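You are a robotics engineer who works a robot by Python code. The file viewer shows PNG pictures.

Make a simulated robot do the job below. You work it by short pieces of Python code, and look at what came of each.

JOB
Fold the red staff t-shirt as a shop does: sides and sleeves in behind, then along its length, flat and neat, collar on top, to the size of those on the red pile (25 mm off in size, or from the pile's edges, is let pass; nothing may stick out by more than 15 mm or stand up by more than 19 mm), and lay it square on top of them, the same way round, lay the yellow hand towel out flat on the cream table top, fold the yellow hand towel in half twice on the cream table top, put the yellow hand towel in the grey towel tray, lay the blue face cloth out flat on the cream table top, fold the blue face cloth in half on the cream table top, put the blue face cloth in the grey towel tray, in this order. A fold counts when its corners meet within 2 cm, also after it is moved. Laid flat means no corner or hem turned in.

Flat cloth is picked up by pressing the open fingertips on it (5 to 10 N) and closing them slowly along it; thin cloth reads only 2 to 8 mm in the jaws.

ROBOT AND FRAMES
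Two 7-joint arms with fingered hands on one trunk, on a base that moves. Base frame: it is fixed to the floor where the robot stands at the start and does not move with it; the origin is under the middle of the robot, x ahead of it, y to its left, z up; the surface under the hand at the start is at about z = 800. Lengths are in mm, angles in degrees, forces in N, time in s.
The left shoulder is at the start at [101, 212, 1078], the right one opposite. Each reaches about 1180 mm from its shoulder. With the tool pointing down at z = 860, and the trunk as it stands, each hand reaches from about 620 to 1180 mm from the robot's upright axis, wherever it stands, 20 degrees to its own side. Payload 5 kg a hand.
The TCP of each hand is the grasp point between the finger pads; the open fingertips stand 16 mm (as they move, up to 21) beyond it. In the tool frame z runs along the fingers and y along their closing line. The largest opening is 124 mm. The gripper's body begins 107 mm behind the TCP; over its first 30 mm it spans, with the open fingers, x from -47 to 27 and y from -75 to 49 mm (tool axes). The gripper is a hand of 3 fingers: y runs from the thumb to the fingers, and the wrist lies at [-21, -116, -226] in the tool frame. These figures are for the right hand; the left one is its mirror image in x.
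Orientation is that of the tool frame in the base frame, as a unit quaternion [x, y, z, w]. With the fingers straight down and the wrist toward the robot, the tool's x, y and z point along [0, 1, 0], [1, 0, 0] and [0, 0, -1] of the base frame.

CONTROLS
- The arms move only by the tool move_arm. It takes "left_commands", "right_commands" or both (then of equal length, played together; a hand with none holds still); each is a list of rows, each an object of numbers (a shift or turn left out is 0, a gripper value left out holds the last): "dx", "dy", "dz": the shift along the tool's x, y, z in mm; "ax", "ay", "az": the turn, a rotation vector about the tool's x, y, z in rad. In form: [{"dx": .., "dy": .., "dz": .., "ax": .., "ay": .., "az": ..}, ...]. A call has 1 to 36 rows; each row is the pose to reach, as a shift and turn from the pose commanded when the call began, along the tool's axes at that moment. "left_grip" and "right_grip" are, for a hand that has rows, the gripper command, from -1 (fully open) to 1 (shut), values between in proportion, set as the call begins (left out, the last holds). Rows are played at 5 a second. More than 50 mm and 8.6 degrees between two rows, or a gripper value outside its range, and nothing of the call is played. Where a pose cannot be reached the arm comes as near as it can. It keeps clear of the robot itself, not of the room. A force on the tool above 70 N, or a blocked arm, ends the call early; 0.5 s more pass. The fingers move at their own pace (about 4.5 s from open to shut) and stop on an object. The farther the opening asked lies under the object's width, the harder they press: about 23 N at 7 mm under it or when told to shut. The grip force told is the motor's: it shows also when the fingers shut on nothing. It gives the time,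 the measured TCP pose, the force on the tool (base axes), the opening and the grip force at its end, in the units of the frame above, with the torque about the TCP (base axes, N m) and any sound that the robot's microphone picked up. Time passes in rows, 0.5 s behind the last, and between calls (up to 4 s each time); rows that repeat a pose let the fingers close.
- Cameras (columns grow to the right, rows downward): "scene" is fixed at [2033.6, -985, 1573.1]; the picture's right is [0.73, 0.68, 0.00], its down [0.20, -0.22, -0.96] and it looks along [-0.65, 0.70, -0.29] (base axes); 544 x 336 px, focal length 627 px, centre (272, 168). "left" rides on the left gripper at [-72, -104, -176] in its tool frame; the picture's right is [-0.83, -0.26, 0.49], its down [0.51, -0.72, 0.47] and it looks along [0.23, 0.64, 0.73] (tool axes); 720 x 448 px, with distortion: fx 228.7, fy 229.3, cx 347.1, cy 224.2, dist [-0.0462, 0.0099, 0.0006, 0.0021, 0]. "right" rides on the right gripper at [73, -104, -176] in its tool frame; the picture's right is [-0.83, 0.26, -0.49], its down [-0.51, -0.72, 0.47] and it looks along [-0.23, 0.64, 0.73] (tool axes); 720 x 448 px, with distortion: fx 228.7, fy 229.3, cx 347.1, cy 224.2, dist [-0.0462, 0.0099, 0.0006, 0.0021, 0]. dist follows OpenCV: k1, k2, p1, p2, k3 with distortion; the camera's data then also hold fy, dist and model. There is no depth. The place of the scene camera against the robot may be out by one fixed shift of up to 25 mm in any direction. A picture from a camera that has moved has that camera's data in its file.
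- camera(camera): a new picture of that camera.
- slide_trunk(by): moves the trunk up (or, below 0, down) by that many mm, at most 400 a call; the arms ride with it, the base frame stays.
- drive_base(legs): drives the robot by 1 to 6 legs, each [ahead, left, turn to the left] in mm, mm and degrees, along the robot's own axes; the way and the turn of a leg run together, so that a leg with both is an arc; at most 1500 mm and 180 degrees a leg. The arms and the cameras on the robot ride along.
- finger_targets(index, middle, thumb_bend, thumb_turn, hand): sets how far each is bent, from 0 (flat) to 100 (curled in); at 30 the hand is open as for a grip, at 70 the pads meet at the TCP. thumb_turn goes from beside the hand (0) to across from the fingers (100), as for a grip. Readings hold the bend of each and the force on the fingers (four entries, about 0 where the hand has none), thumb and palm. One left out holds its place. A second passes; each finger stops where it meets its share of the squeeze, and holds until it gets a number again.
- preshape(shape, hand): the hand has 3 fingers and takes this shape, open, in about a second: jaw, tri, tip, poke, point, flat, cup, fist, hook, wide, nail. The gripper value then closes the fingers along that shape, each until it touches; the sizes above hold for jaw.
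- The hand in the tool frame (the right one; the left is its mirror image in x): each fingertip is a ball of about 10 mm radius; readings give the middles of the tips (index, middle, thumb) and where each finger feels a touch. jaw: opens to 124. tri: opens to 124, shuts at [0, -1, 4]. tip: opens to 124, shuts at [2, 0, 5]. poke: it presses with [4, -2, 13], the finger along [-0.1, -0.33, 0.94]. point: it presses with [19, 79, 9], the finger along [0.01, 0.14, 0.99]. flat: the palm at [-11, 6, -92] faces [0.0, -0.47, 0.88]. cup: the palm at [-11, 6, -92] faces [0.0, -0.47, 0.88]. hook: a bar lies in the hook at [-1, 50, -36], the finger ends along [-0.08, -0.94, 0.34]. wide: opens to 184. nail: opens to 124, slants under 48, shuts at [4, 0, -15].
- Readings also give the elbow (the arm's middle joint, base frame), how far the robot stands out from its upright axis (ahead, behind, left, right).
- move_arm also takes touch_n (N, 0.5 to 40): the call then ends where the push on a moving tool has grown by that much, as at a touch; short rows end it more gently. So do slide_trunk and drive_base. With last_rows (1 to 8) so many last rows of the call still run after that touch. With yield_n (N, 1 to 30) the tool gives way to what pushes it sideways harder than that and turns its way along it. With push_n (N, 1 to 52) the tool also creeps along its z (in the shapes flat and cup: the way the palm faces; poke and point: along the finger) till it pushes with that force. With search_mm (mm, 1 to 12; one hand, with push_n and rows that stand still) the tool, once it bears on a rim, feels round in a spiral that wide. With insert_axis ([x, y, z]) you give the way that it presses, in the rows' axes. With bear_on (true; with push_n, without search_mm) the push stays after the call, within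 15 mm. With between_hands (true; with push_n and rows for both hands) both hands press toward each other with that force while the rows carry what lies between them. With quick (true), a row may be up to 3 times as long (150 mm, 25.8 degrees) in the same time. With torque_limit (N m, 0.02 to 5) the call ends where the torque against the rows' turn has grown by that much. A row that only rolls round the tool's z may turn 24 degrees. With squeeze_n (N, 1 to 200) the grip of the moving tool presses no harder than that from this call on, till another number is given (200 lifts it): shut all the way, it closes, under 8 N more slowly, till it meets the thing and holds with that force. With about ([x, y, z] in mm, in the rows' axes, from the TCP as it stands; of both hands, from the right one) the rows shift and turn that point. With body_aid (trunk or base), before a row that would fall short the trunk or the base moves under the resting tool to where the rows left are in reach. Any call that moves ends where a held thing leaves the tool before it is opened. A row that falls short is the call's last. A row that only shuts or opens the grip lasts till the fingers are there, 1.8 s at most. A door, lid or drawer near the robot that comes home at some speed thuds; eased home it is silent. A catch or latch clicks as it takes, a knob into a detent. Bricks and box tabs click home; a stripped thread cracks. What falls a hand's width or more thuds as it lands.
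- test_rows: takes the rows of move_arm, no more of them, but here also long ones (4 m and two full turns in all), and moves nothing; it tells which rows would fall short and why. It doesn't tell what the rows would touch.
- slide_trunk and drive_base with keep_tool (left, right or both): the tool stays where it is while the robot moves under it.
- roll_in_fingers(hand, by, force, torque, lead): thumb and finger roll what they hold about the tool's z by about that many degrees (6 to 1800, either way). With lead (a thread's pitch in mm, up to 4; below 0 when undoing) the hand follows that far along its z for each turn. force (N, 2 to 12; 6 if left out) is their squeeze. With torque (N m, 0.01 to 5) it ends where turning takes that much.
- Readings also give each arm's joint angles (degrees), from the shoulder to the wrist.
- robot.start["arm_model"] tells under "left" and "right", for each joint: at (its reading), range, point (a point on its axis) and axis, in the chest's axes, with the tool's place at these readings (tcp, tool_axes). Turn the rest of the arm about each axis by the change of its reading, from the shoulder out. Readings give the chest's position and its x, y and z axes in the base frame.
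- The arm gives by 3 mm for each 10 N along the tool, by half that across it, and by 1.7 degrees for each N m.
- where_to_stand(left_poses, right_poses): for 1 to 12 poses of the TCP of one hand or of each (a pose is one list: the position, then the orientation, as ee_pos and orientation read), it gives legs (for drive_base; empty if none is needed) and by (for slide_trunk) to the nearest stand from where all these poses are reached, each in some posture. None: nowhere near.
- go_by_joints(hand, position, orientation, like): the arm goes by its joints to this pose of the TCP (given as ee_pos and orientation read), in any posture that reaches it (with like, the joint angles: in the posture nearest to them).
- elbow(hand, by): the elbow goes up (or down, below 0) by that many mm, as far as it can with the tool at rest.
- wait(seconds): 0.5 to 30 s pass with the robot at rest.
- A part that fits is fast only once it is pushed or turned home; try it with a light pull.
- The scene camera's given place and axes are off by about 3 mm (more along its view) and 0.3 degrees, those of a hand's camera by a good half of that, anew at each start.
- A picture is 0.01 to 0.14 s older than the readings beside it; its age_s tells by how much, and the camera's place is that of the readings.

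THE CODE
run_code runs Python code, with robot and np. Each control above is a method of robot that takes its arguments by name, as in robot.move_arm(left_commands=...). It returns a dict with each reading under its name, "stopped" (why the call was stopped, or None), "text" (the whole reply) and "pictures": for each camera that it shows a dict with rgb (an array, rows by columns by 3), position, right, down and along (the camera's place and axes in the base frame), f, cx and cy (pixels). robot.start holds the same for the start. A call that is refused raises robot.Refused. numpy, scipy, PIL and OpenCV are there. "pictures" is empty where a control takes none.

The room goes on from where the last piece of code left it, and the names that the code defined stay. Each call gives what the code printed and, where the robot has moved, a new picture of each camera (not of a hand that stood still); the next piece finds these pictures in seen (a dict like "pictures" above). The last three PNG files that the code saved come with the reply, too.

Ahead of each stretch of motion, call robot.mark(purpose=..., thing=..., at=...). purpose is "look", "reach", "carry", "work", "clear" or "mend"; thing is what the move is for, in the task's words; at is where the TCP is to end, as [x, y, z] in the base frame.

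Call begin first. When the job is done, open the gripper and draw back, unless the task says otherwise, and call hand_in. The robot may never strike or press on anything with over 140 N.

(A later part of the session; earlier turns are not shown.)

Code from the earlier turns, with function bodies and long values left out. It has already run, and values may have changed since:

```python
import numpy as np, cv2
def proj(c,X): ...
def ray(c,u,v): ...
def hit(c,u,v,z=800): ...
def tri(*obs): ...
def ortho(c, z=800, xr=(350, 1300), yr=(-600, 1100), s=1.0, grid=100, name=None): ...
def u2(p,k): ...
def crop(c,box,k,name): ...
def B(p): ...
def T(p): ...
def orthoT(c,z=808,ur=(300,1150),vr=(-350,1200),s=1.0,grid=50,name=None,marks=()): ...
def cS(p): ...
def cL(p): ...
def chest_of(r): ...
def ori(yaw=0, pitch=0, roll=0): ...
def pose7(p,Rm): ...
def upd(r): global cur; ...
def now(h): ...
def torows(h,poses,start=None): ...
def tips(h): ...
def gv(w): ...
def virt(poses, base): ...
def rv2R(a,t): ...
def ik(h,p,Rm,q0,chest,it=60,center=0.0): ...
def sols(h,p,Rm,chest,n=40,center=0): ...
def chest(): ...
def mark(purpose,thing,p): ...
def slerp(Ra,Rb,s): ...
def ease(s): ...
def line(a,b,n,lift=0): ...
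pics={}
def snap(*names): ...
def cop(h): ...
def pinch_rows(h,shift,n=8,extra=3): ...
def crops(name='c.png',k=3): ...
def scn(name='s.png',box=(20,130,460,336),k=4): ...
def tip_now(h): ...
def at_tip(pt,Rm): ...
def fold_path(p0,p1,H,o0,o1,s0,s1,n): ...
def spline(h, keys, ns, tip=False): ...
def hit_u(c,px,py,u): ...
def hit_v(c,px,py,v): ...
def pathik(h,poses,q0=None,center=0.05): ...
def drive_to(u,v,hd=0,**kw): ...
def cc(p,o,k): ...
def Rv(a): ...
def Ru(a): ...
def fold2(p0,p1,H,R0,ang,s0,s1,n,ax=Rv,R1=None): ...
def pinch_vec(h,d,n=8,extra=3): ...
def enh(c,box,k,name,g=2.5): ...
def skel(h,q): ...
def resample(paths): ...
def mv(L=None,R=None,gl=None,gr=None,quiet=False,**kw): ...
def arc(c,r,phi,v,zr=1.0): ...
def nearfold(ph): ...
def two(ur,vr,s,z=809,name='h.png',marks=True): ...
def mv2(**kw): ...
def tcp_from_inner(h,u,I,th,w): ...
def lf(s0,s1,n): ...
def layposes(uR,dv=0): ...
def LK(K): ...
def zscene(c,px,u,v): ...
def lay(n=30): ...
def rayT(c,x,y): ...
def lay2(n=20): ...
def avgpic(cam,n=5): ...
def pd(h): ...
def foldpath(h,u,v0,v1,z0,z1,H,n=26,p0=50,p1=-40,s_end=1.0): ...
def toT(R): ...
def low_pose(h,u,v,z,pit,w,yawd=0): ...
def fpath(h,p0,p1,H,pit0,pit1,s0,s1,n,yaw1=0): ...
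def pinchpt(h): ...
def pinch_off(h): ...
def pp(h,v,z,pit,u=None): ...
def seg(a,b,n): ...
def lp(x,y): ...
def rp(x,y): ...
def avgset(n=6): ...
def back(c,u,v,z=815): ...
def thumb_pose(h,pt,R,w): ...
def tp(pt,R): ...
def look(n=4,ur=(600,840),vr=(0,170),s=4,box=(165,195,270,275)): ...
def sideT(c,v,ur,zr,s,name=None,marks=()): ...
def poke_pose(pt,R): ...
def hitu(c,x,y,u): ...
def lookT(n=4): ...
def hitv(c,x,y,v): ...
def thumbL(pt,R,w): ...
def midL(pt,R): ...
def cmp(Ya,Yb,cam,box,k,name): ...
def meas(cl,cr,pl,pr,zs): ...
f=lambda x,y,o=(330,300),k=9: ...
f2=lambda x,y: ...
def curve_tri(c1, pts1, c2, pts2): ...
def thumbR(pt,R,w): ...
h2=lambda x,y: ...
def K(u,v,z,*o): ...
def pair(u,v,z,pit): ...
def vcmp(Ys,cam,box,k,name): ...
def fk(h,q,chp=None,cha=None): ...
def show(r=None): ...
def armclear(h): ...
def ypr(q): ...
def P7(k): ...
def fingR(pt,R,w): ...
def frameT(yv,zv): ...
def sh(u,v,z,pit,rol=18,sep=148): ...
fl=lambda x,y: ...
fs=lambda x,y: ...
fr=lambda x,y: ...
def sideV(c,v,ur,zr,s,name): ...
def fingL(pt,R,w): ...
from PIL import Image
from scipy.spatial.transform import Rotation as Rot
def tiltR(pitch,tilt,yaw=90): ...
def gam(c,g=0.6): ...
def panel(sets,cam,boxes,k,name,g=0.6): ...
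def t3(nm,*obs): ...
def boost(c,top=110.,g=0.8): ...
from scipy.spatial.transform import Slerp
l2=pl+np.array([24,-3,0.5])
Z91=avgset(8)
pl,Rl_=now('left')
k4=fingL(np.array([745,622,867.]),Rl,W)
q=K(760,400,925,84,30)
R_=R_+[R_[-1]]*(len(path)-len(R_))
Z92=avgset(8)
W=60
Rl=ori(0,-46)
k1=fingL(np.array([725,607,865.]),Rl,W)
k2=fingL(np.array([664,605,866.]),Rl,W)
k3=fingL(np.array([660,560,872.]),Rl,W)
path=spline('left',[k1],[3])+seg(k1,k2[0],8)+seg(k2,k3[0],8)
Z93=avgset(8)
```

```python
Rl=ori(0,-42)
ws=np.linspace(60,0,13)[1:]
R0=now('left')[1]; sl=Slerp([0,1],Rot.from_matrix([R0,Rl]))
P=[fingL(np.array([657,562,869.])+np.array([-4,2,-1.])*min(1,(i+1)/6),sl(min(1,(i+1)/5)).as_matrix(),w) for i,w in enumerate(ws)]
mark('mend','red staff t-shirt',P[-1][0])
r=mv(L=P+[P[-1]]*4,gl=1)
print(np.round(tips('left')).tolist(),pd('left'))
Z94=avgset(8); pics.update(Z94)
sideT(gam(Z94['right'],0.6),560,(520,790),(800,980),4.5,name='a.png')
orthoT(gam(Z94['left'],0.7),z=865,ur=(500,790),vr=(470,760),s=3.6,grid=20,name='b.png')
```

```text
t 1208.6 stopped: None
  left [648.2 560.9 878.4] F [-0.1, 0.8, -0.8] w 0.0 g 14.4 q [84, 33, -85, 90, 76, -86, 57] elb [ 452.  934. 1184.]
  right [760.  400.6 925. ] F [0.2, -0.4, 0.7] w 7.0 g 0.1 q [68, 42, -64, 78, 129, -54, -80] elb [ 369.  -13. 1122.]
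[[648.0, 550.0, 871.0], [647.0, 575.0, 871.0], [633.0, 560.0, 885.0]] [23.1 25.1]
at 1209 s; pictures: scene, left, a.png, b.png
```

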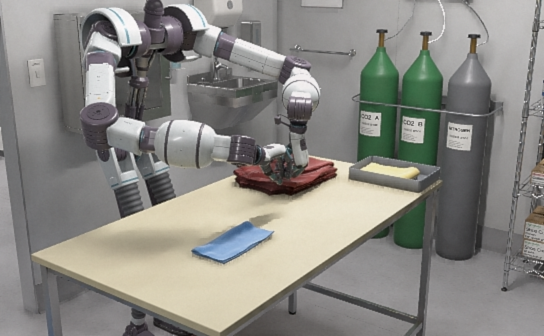

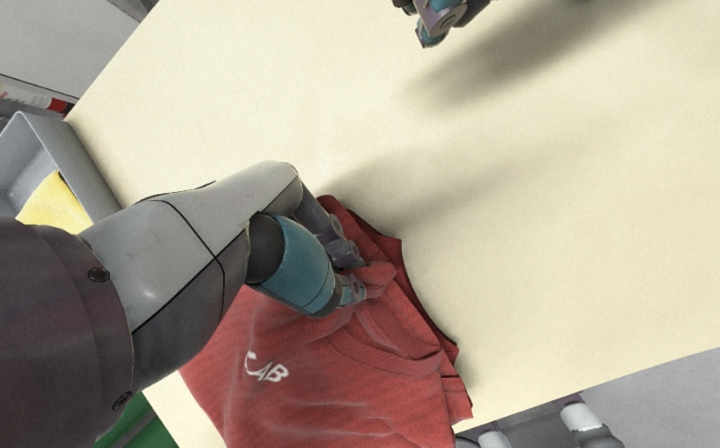

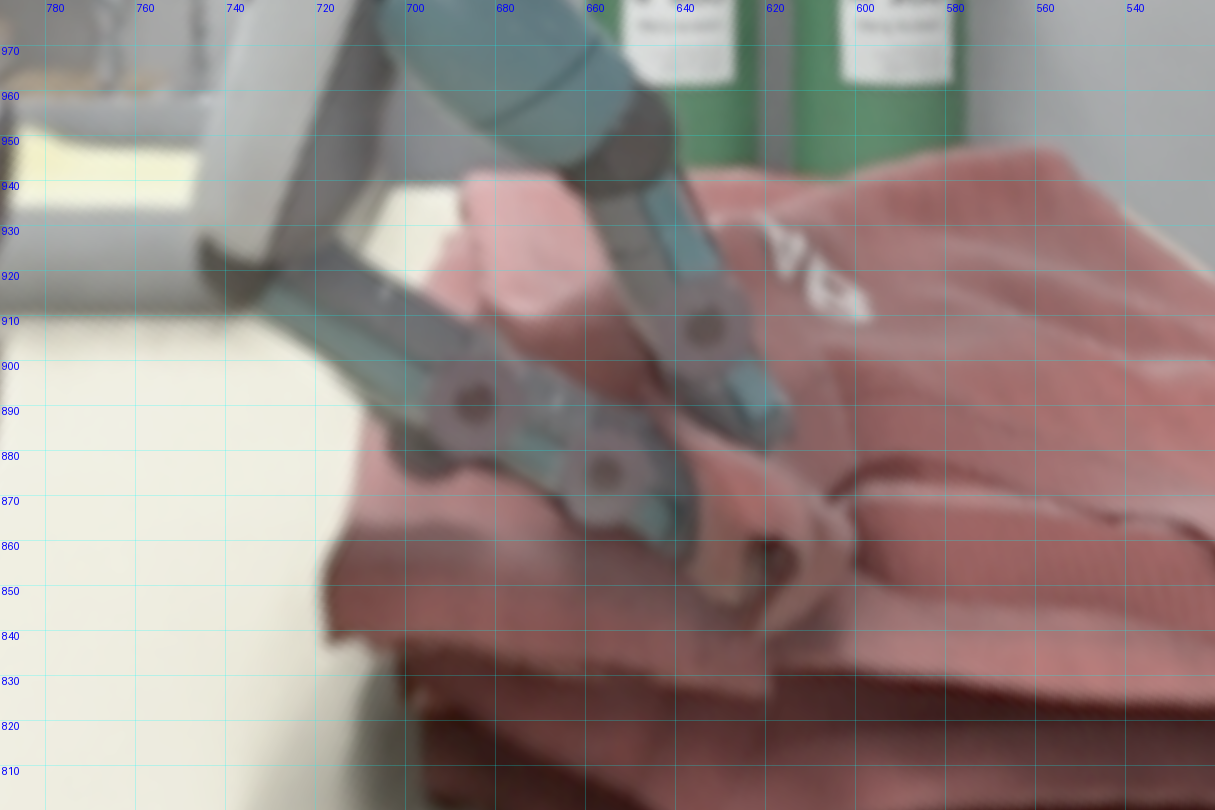

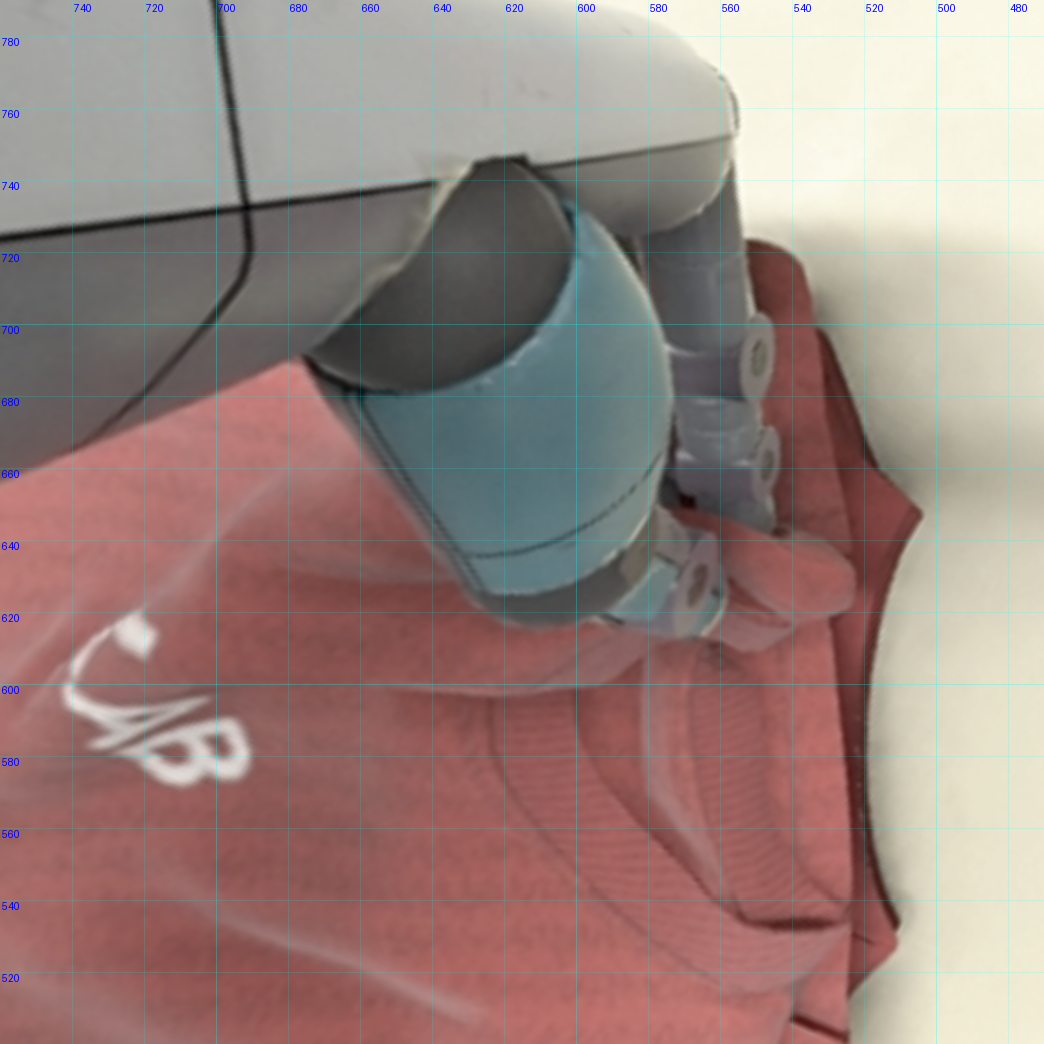

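```python
q1=K(600,480,950,82,22); q2=K(470,580,935,75,8); q3=K(462,588,892,75,6); q4=K(462,588,862,75,6)
R_=spline('right',[q1,q2,q3],[7,7,6])
pl,Rl_=now('left')
l1=K(662,566,905,0,-44); l2=K(690,570,912,0,-48)
L=spline('left',[l1,l2],[7,7]); L=L+[L[-1]]*(len(R_)-len(L))
print(robot.test_rows(left_commands=torows('left',L),right_commands=torows('right',R_))['text'][:30])
mark('mend','red staff t-shirt',q4[0])
mv2(L=L,R=R_)
r=mv(R=seg(q3,q4[0],14),touch_n=1.3)
print(np.round(tips('right')).tolist(),pd('left'))
Z95=avgset(8); pics.update(Z95)
Image.fromarray(gam(Z95['right'],0.7)['rgb']).crop((150,110,570,408)).resize((1260,894),Image.BICUBIC).save('a.png')
orthoT(gam(Z95['left'],0.7),z=865,ur=(400,790),vr=(470,900),s=3,grid=20,name='b.png')
crop(gam(Z95['scene']),(225,135,345,200),11,'c.png')
```

```text
every row is in reach
left fin
t 1213.0 stopped: None
  left [690.8 569.7 912.1] F [-0.4, 1.1, -1.3] w 0.0 g 14.4 q [86, 29, -82, 79, 82, -92, 50] elb [ 471.  906. 1198.]
  right [463.1 589.2 893.5] F [0.2, -0.7, 1.2] w 7.0 g 0.0 q [72, 39, -86, 126, 48, -48, 15] elb [ 387.   11. 1118.]
t 1215.9 stopped: stopped in row 12 (right hand): the force on the tool changed by as much as was asked; the commanded pose now lies on the row's line, as far along as the tool got
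  left [690.8 569.7 911.8] F [-0.4, 1.1, -1.1] w 0.0 g 13.7 q [86, 29, -82, 79, 82, -92, 50] elb [ 471.  906. 1198.]
  right [461.6 588.  868.7] F [0.3, -1.0, 2.6] w 7.6 g 0.1 q [70, 39, -88, 124, 46, -47, 15] elb [ 382.   11. 1110.]
!! stopped in row 12 (right hand): the force on the tool changed by as much as was asked; the commanded pose now lies on the row's line, as far along as the tool got []
[[458.0, 603.0, 866.0], [479.0, 596.0, 866.0], [457.0, 575.0, 863.0]] [23.1 25.1]
at 1216 s; pictures: scene, right, left, a.png, b.png, c.png
```

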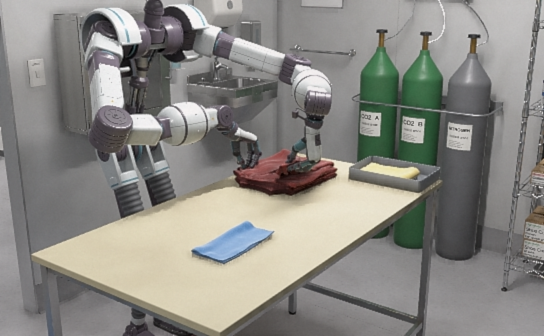

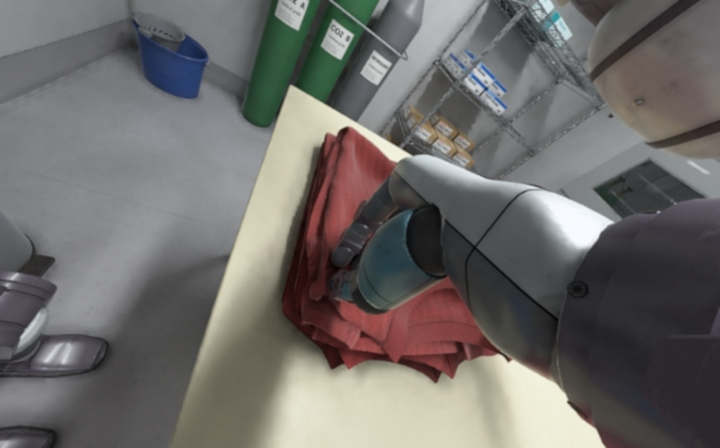

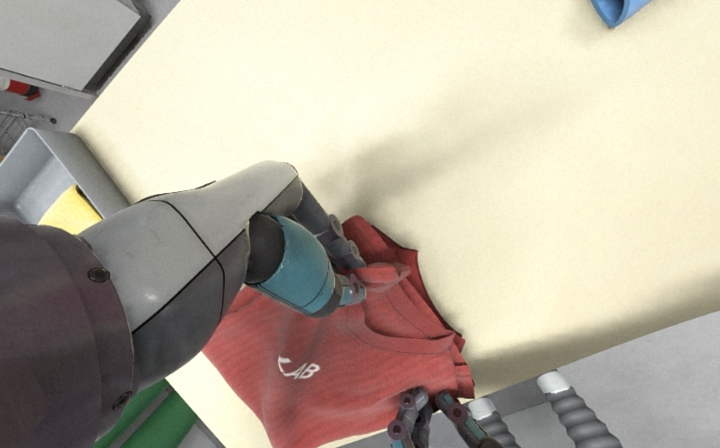

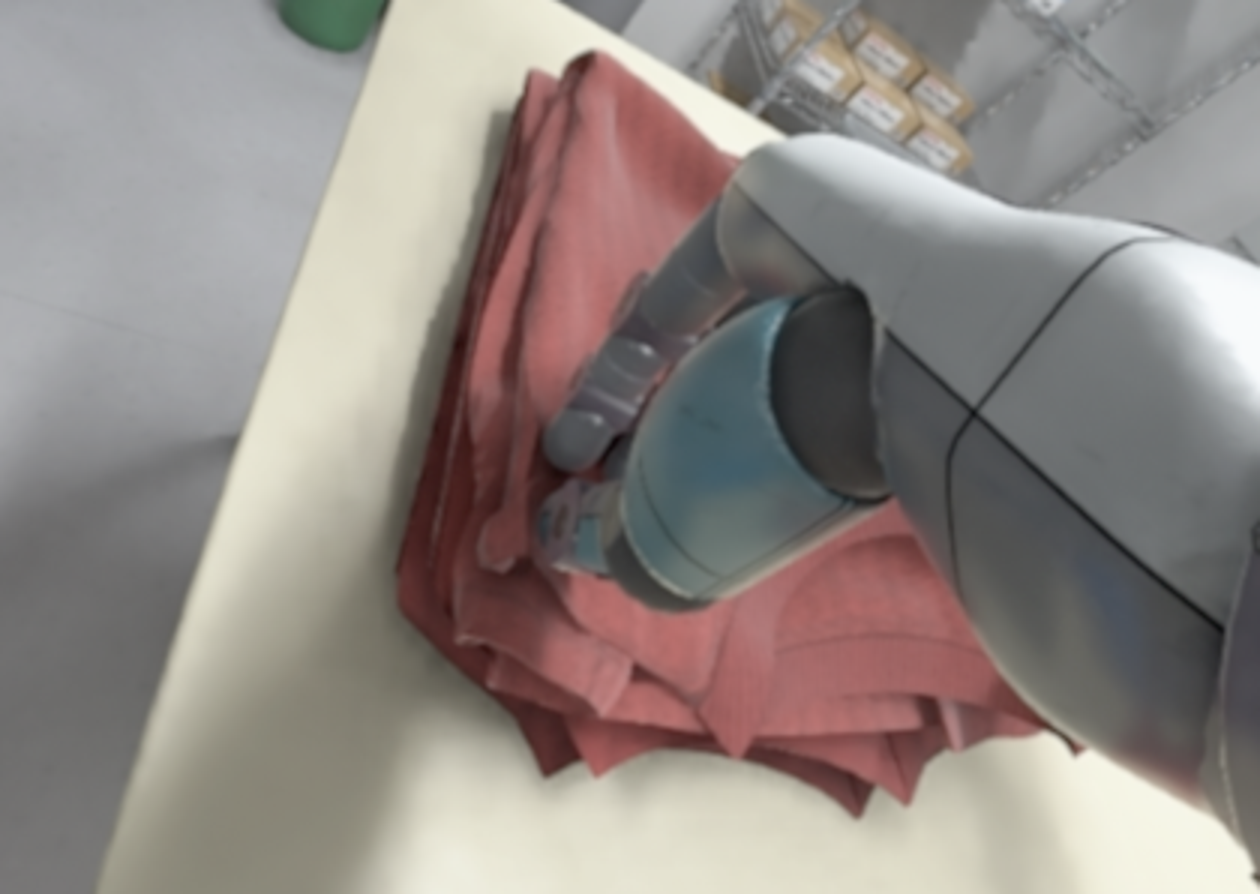

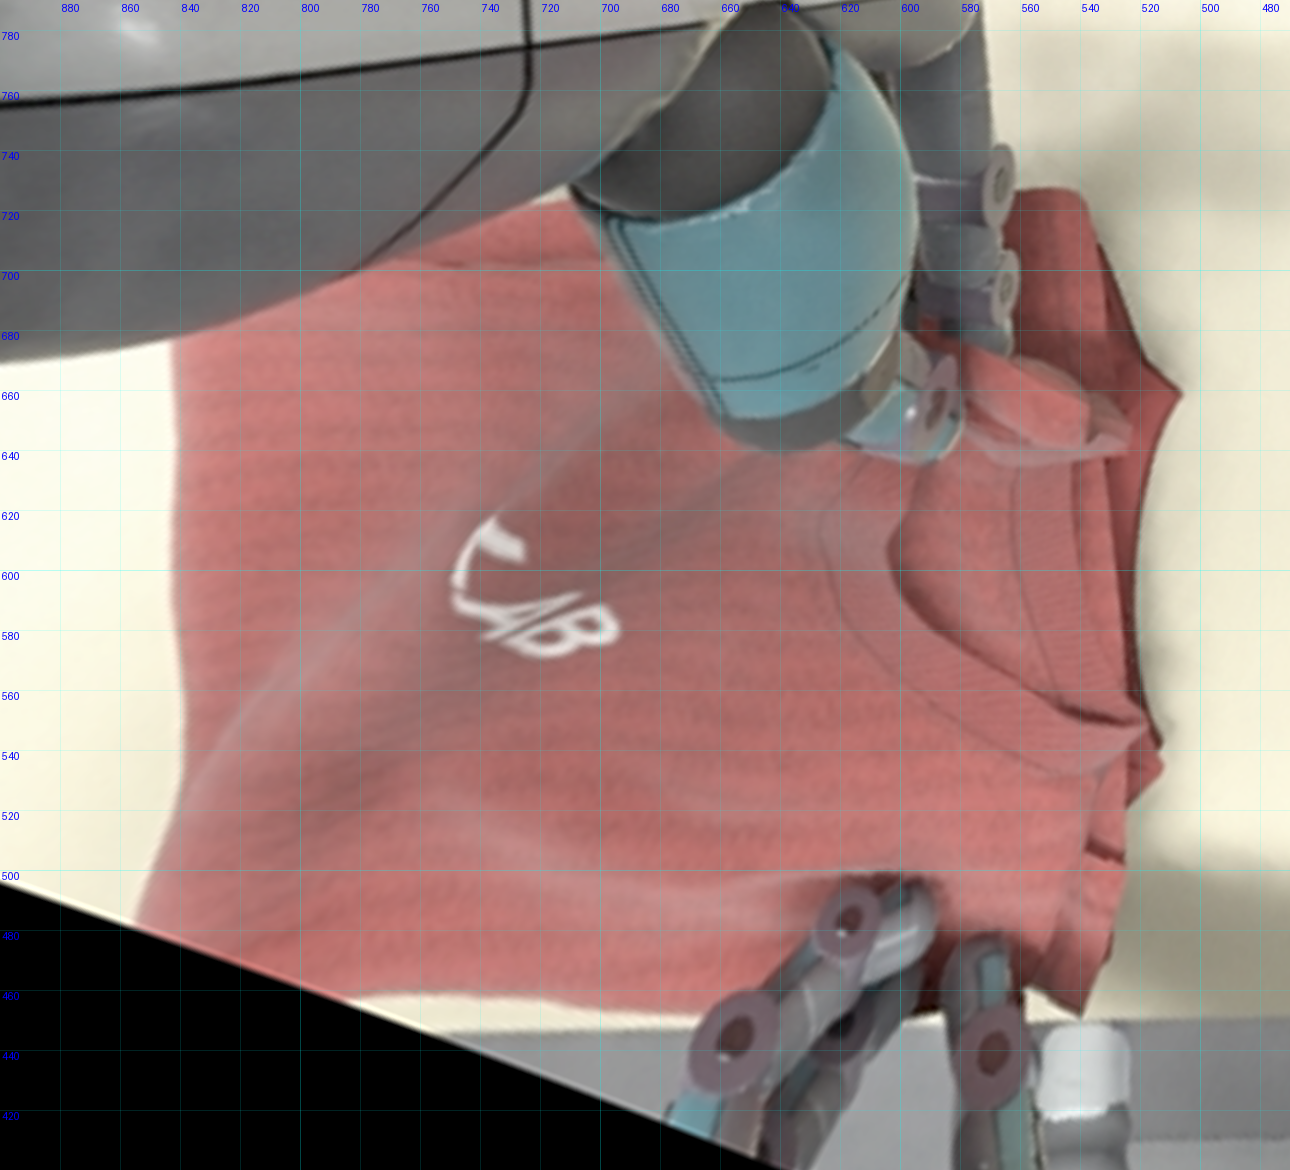

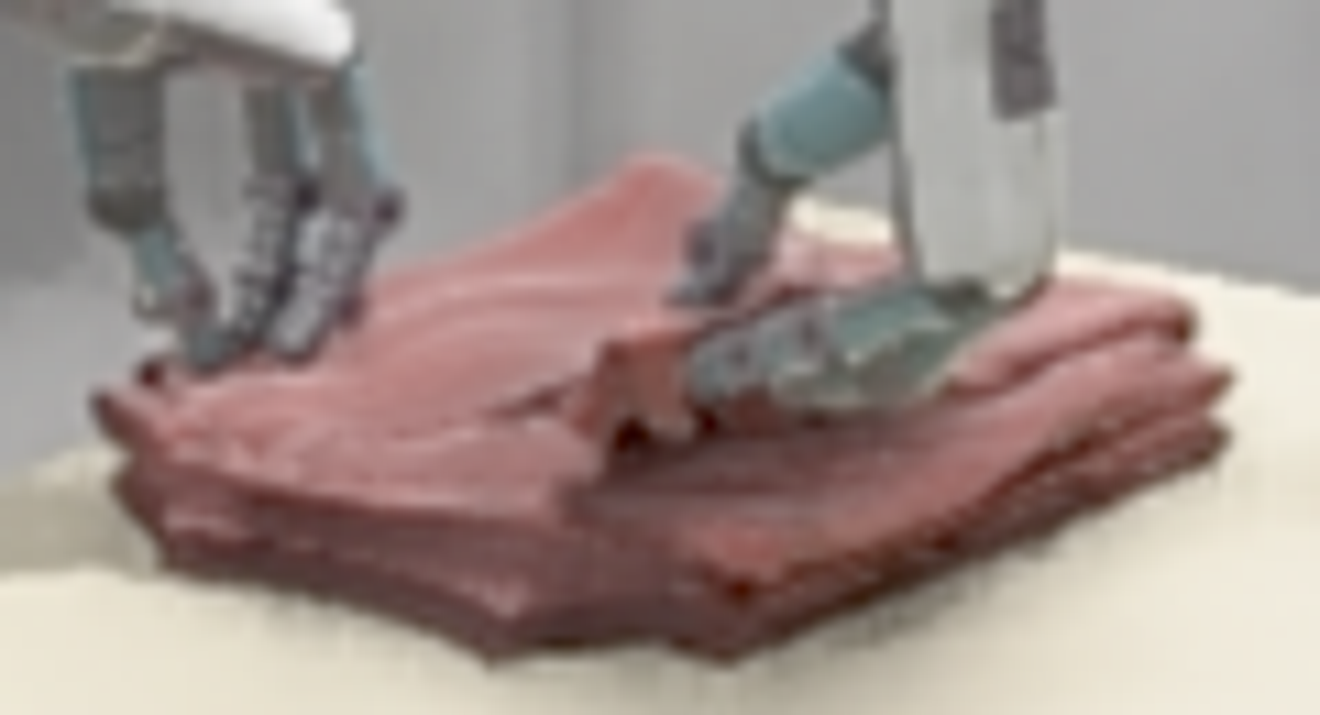

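```python
pr,Rr_=now('right'); pl,Rl_=now('left')
r1=pr+np.array([0,0,0.8]); r2=pr+np.array([-18,-10,0.6])
l2=np.array([664,566,898.])
R_=[(r1,Rr_)]+seg((r1,Rr_),r2,8); L=seg((pl,Rl_),l2,7)+[(l2,Rl_)]*2
print(robot.test_rows(left_commands=torows('left',L),right_commands=torows('right',R_))['text'][:30])
mark('mend','red staff t-shirt',r2)
r=mv(L=L,R=R_,touch_n=3.5)
pr,Rr_=now('right')
q1=(pr+np.array([2,0,22.]),Rr_); q2=K(505,610,905,75,5); q3=K(522,622,880,75,4); q4=K(522,622,860,75,4)
mv2(R=spline('right',[q1,q2,q3],[3,4,4]))
r=mv(R=seg(q3,q4[0],9),touch_n=1.2)
Z96=avgset(8); pics.update(Z96)
Image.fromarray(gam(Z96['right'],0.7)['rgb']).crop((100,110,520,408)).resize((1260,894),Image.BICUBIC).save('a.png')
orthoT(gam(Z96['left'],0.7),z=865,ur=(400,790),vr=(470,900),s=3,grid=20,name='b.png')
crop(gam(Z96['scene']),(225,135,345,200),11,'c.png')
```

```text
every row is in reach
left fin
t 1218.3 stopped: None
  left [664.  566.2 898.7] F [-0.1, 0.8, -1.0] w 0.0 g 14.3 q [85, 30, -83, 84, 81, -91, 53] elb [ 463.  917. 1188.]
  right [443.9 577.3 869.8] F [0.9, -0.2, 1.5] w 4.9 g 0.6 q [69, 40, -88, 127, 44, -48, 16] elb [ 3.710e+02 -1.000e+00  1.108e+03]
t 1221.0 stopped: None
  left [664.1 566.2 898.8] F [-0.3, 0.9, -0.9] w 0.0 g 14.1 q [85, 30, -83, 84, 81, -91, 53] elb [ 462.  917. 1188.]
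  right [521.5 622.7 879. ] F [0.4, -0.6, 1.2] w 5.3 g 0.1 q [75, 32, -87, 115, 54, -48, 10] elb [ 424.   57. 1125.]
t 1223.0 stopped: stopped in row 8 (right hand): the force on the tool changed by as much as was asked; the commanded pose now lies on the row's line, as far along as the tool got
  left [664.  566.1 898.6] F [-0.2, 0.7, -1.0] w 0.0 g 14.2 q [85, 30, -83, 84, 81, -91, 53] elb [ 462.  917. 1188.]
  right [522.  622.1 866.2] F [0.6, -0.4, 2.3] w 5.1 g 0.1 q [74, 32, -88, 115, 53, -47, 10] elb [ 419.   56. 1117.]
!! stopped in row 8 (right hand): the force on the tool changed by as much as was asked; the commanded pose now lies on the row's line, as far along as the tool got []
at 1223 s; pictures: scene, right, left, a.png, b.png, c.png
```

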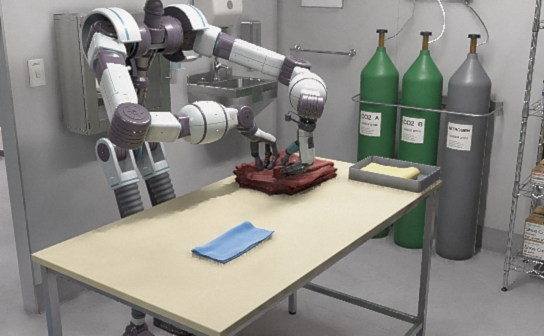

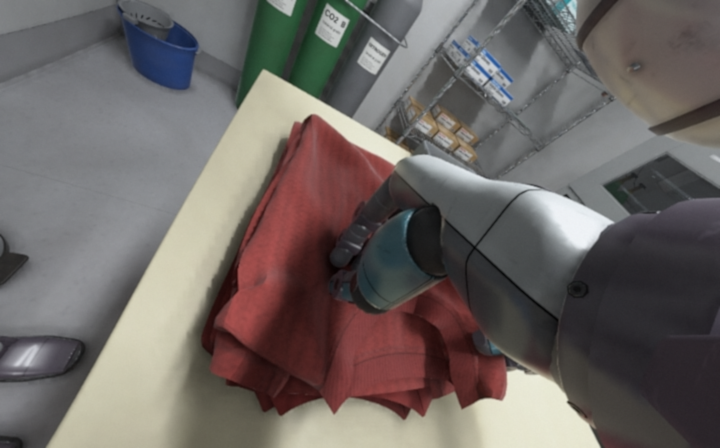

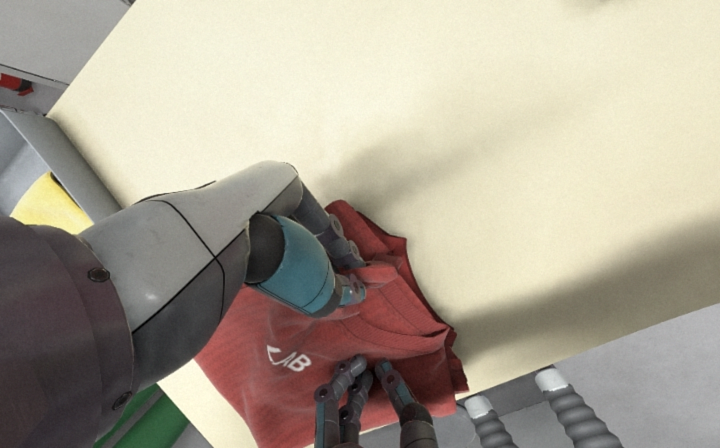

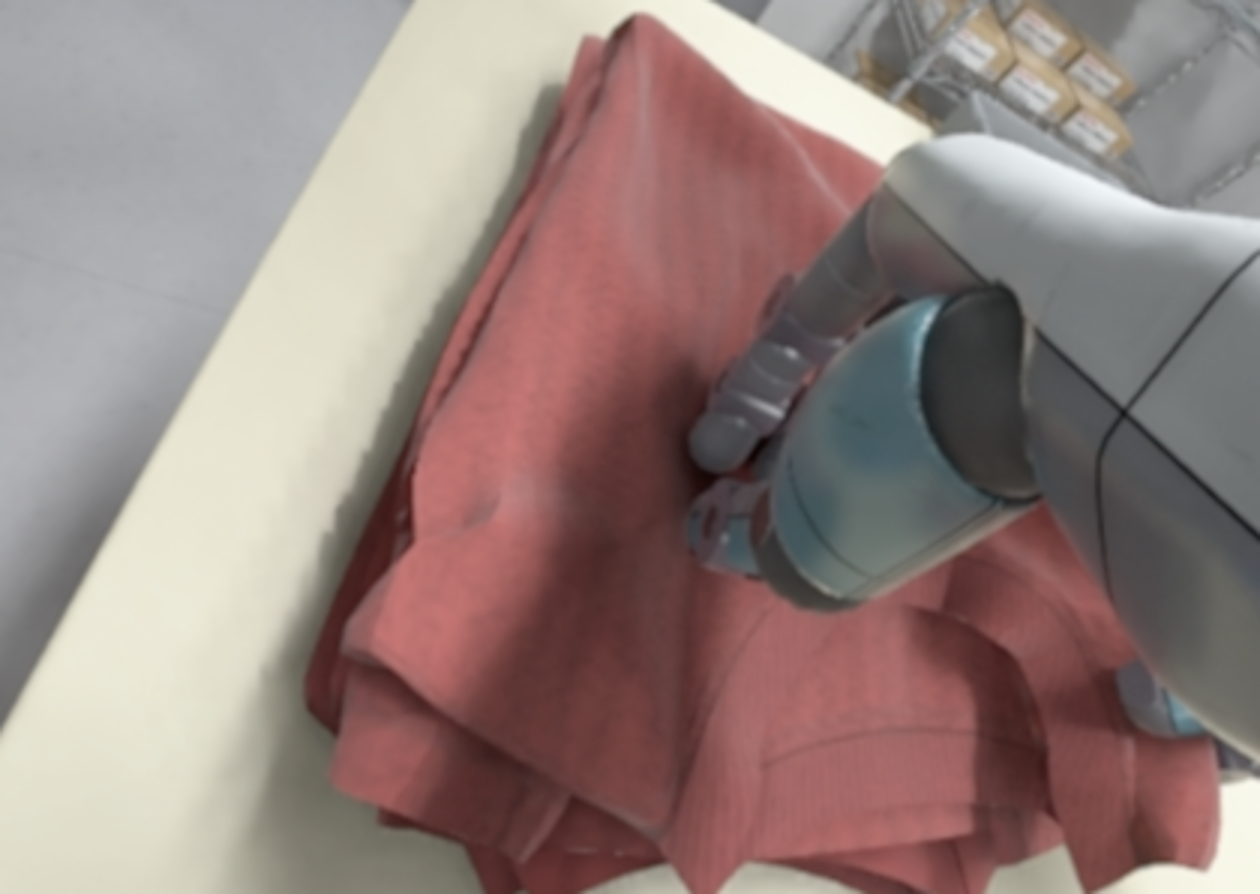

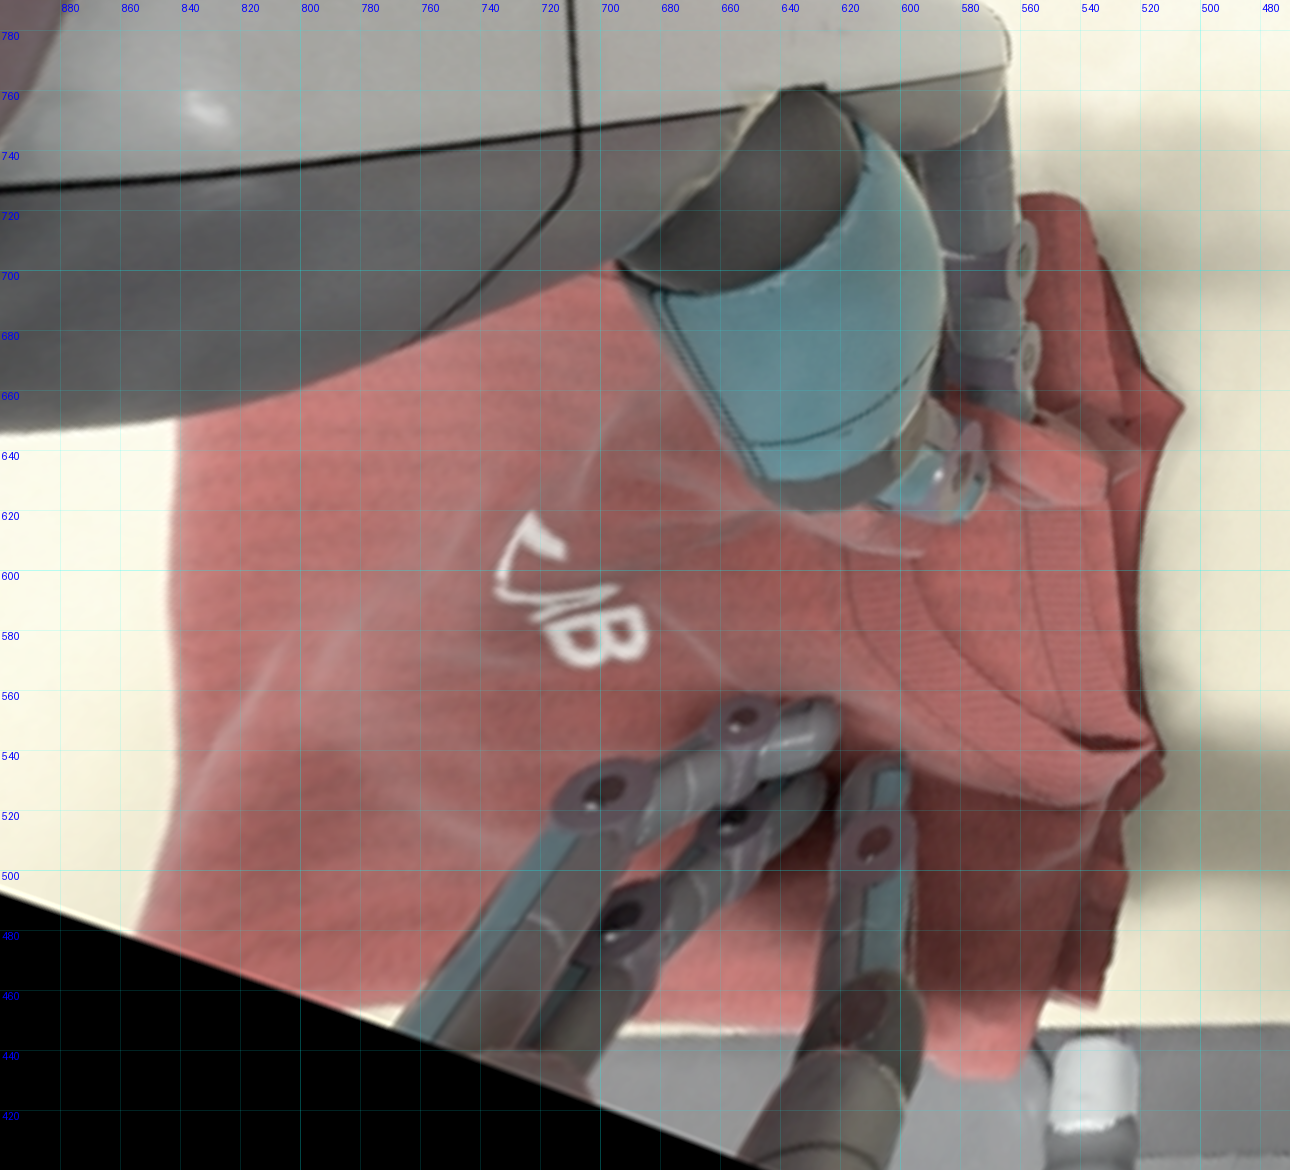

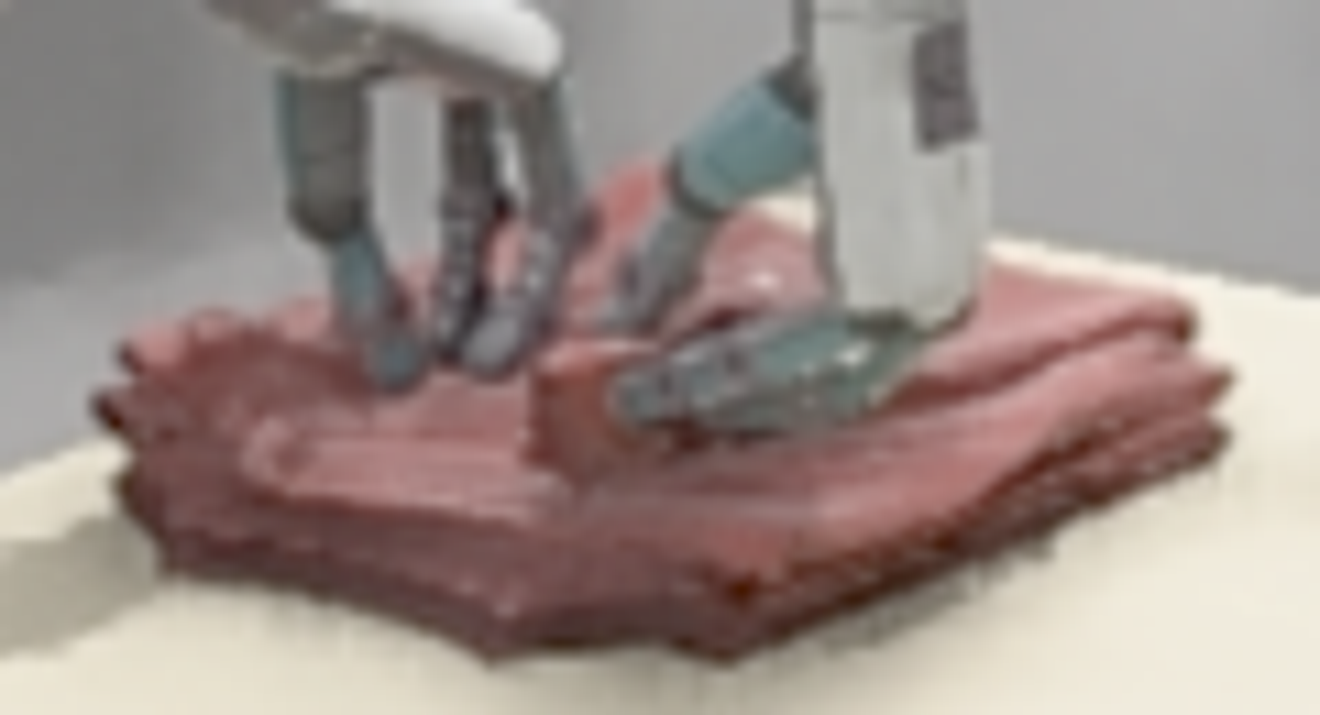

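```python
pr,Rr_=now('right'); pl,Rl_=now('left')
r2=pr+np.array([-30,0,1.5])
l2=np.array([652,566,888.])
R_=seg((pr,Rr_),r2,10); L=seg((pl,Rl_),l2,8)+[(l2,Rl_)]*2
mark('mend','red staff t-shirt',r2)
r=mv(L=L,R=R_,touch_n=3.5)
Z97=avgset(8); pics.update(Z97)
Image.fromarray(gam(Z97['right'],0.7)['rgb']).crop((130,110,570,448)).resize((1320,1014),Image.BICUBIC).save('a.png')
orthoT(gam(Z97['left'],0.7),z=865,ur=(400,790),vr=(470,900),s=3,grid=20,name='b.png')
crop(gam(Z97['scene']),(225,135,345,200),11,'c.png')
```

```text
t 1225.5 stopped: None
  left [652.  565.5 888.6] F [0.0, 1.0, -0.8] w 0.0 g 14.0 q [84, 31, -83, 85, 80, -90, 54] elb [ 457.  922. 1182.]
  right [492.6 622.5 867.7] F [1.3, -0.3, 2.1] w 5.9 g 0.0 q [72, 33, -87, 119, 49, -49, 14] elb [ 411.   52. 1107.]
at 1226 s; pictures: scene, right, left, a.png, b.png, c.png
```

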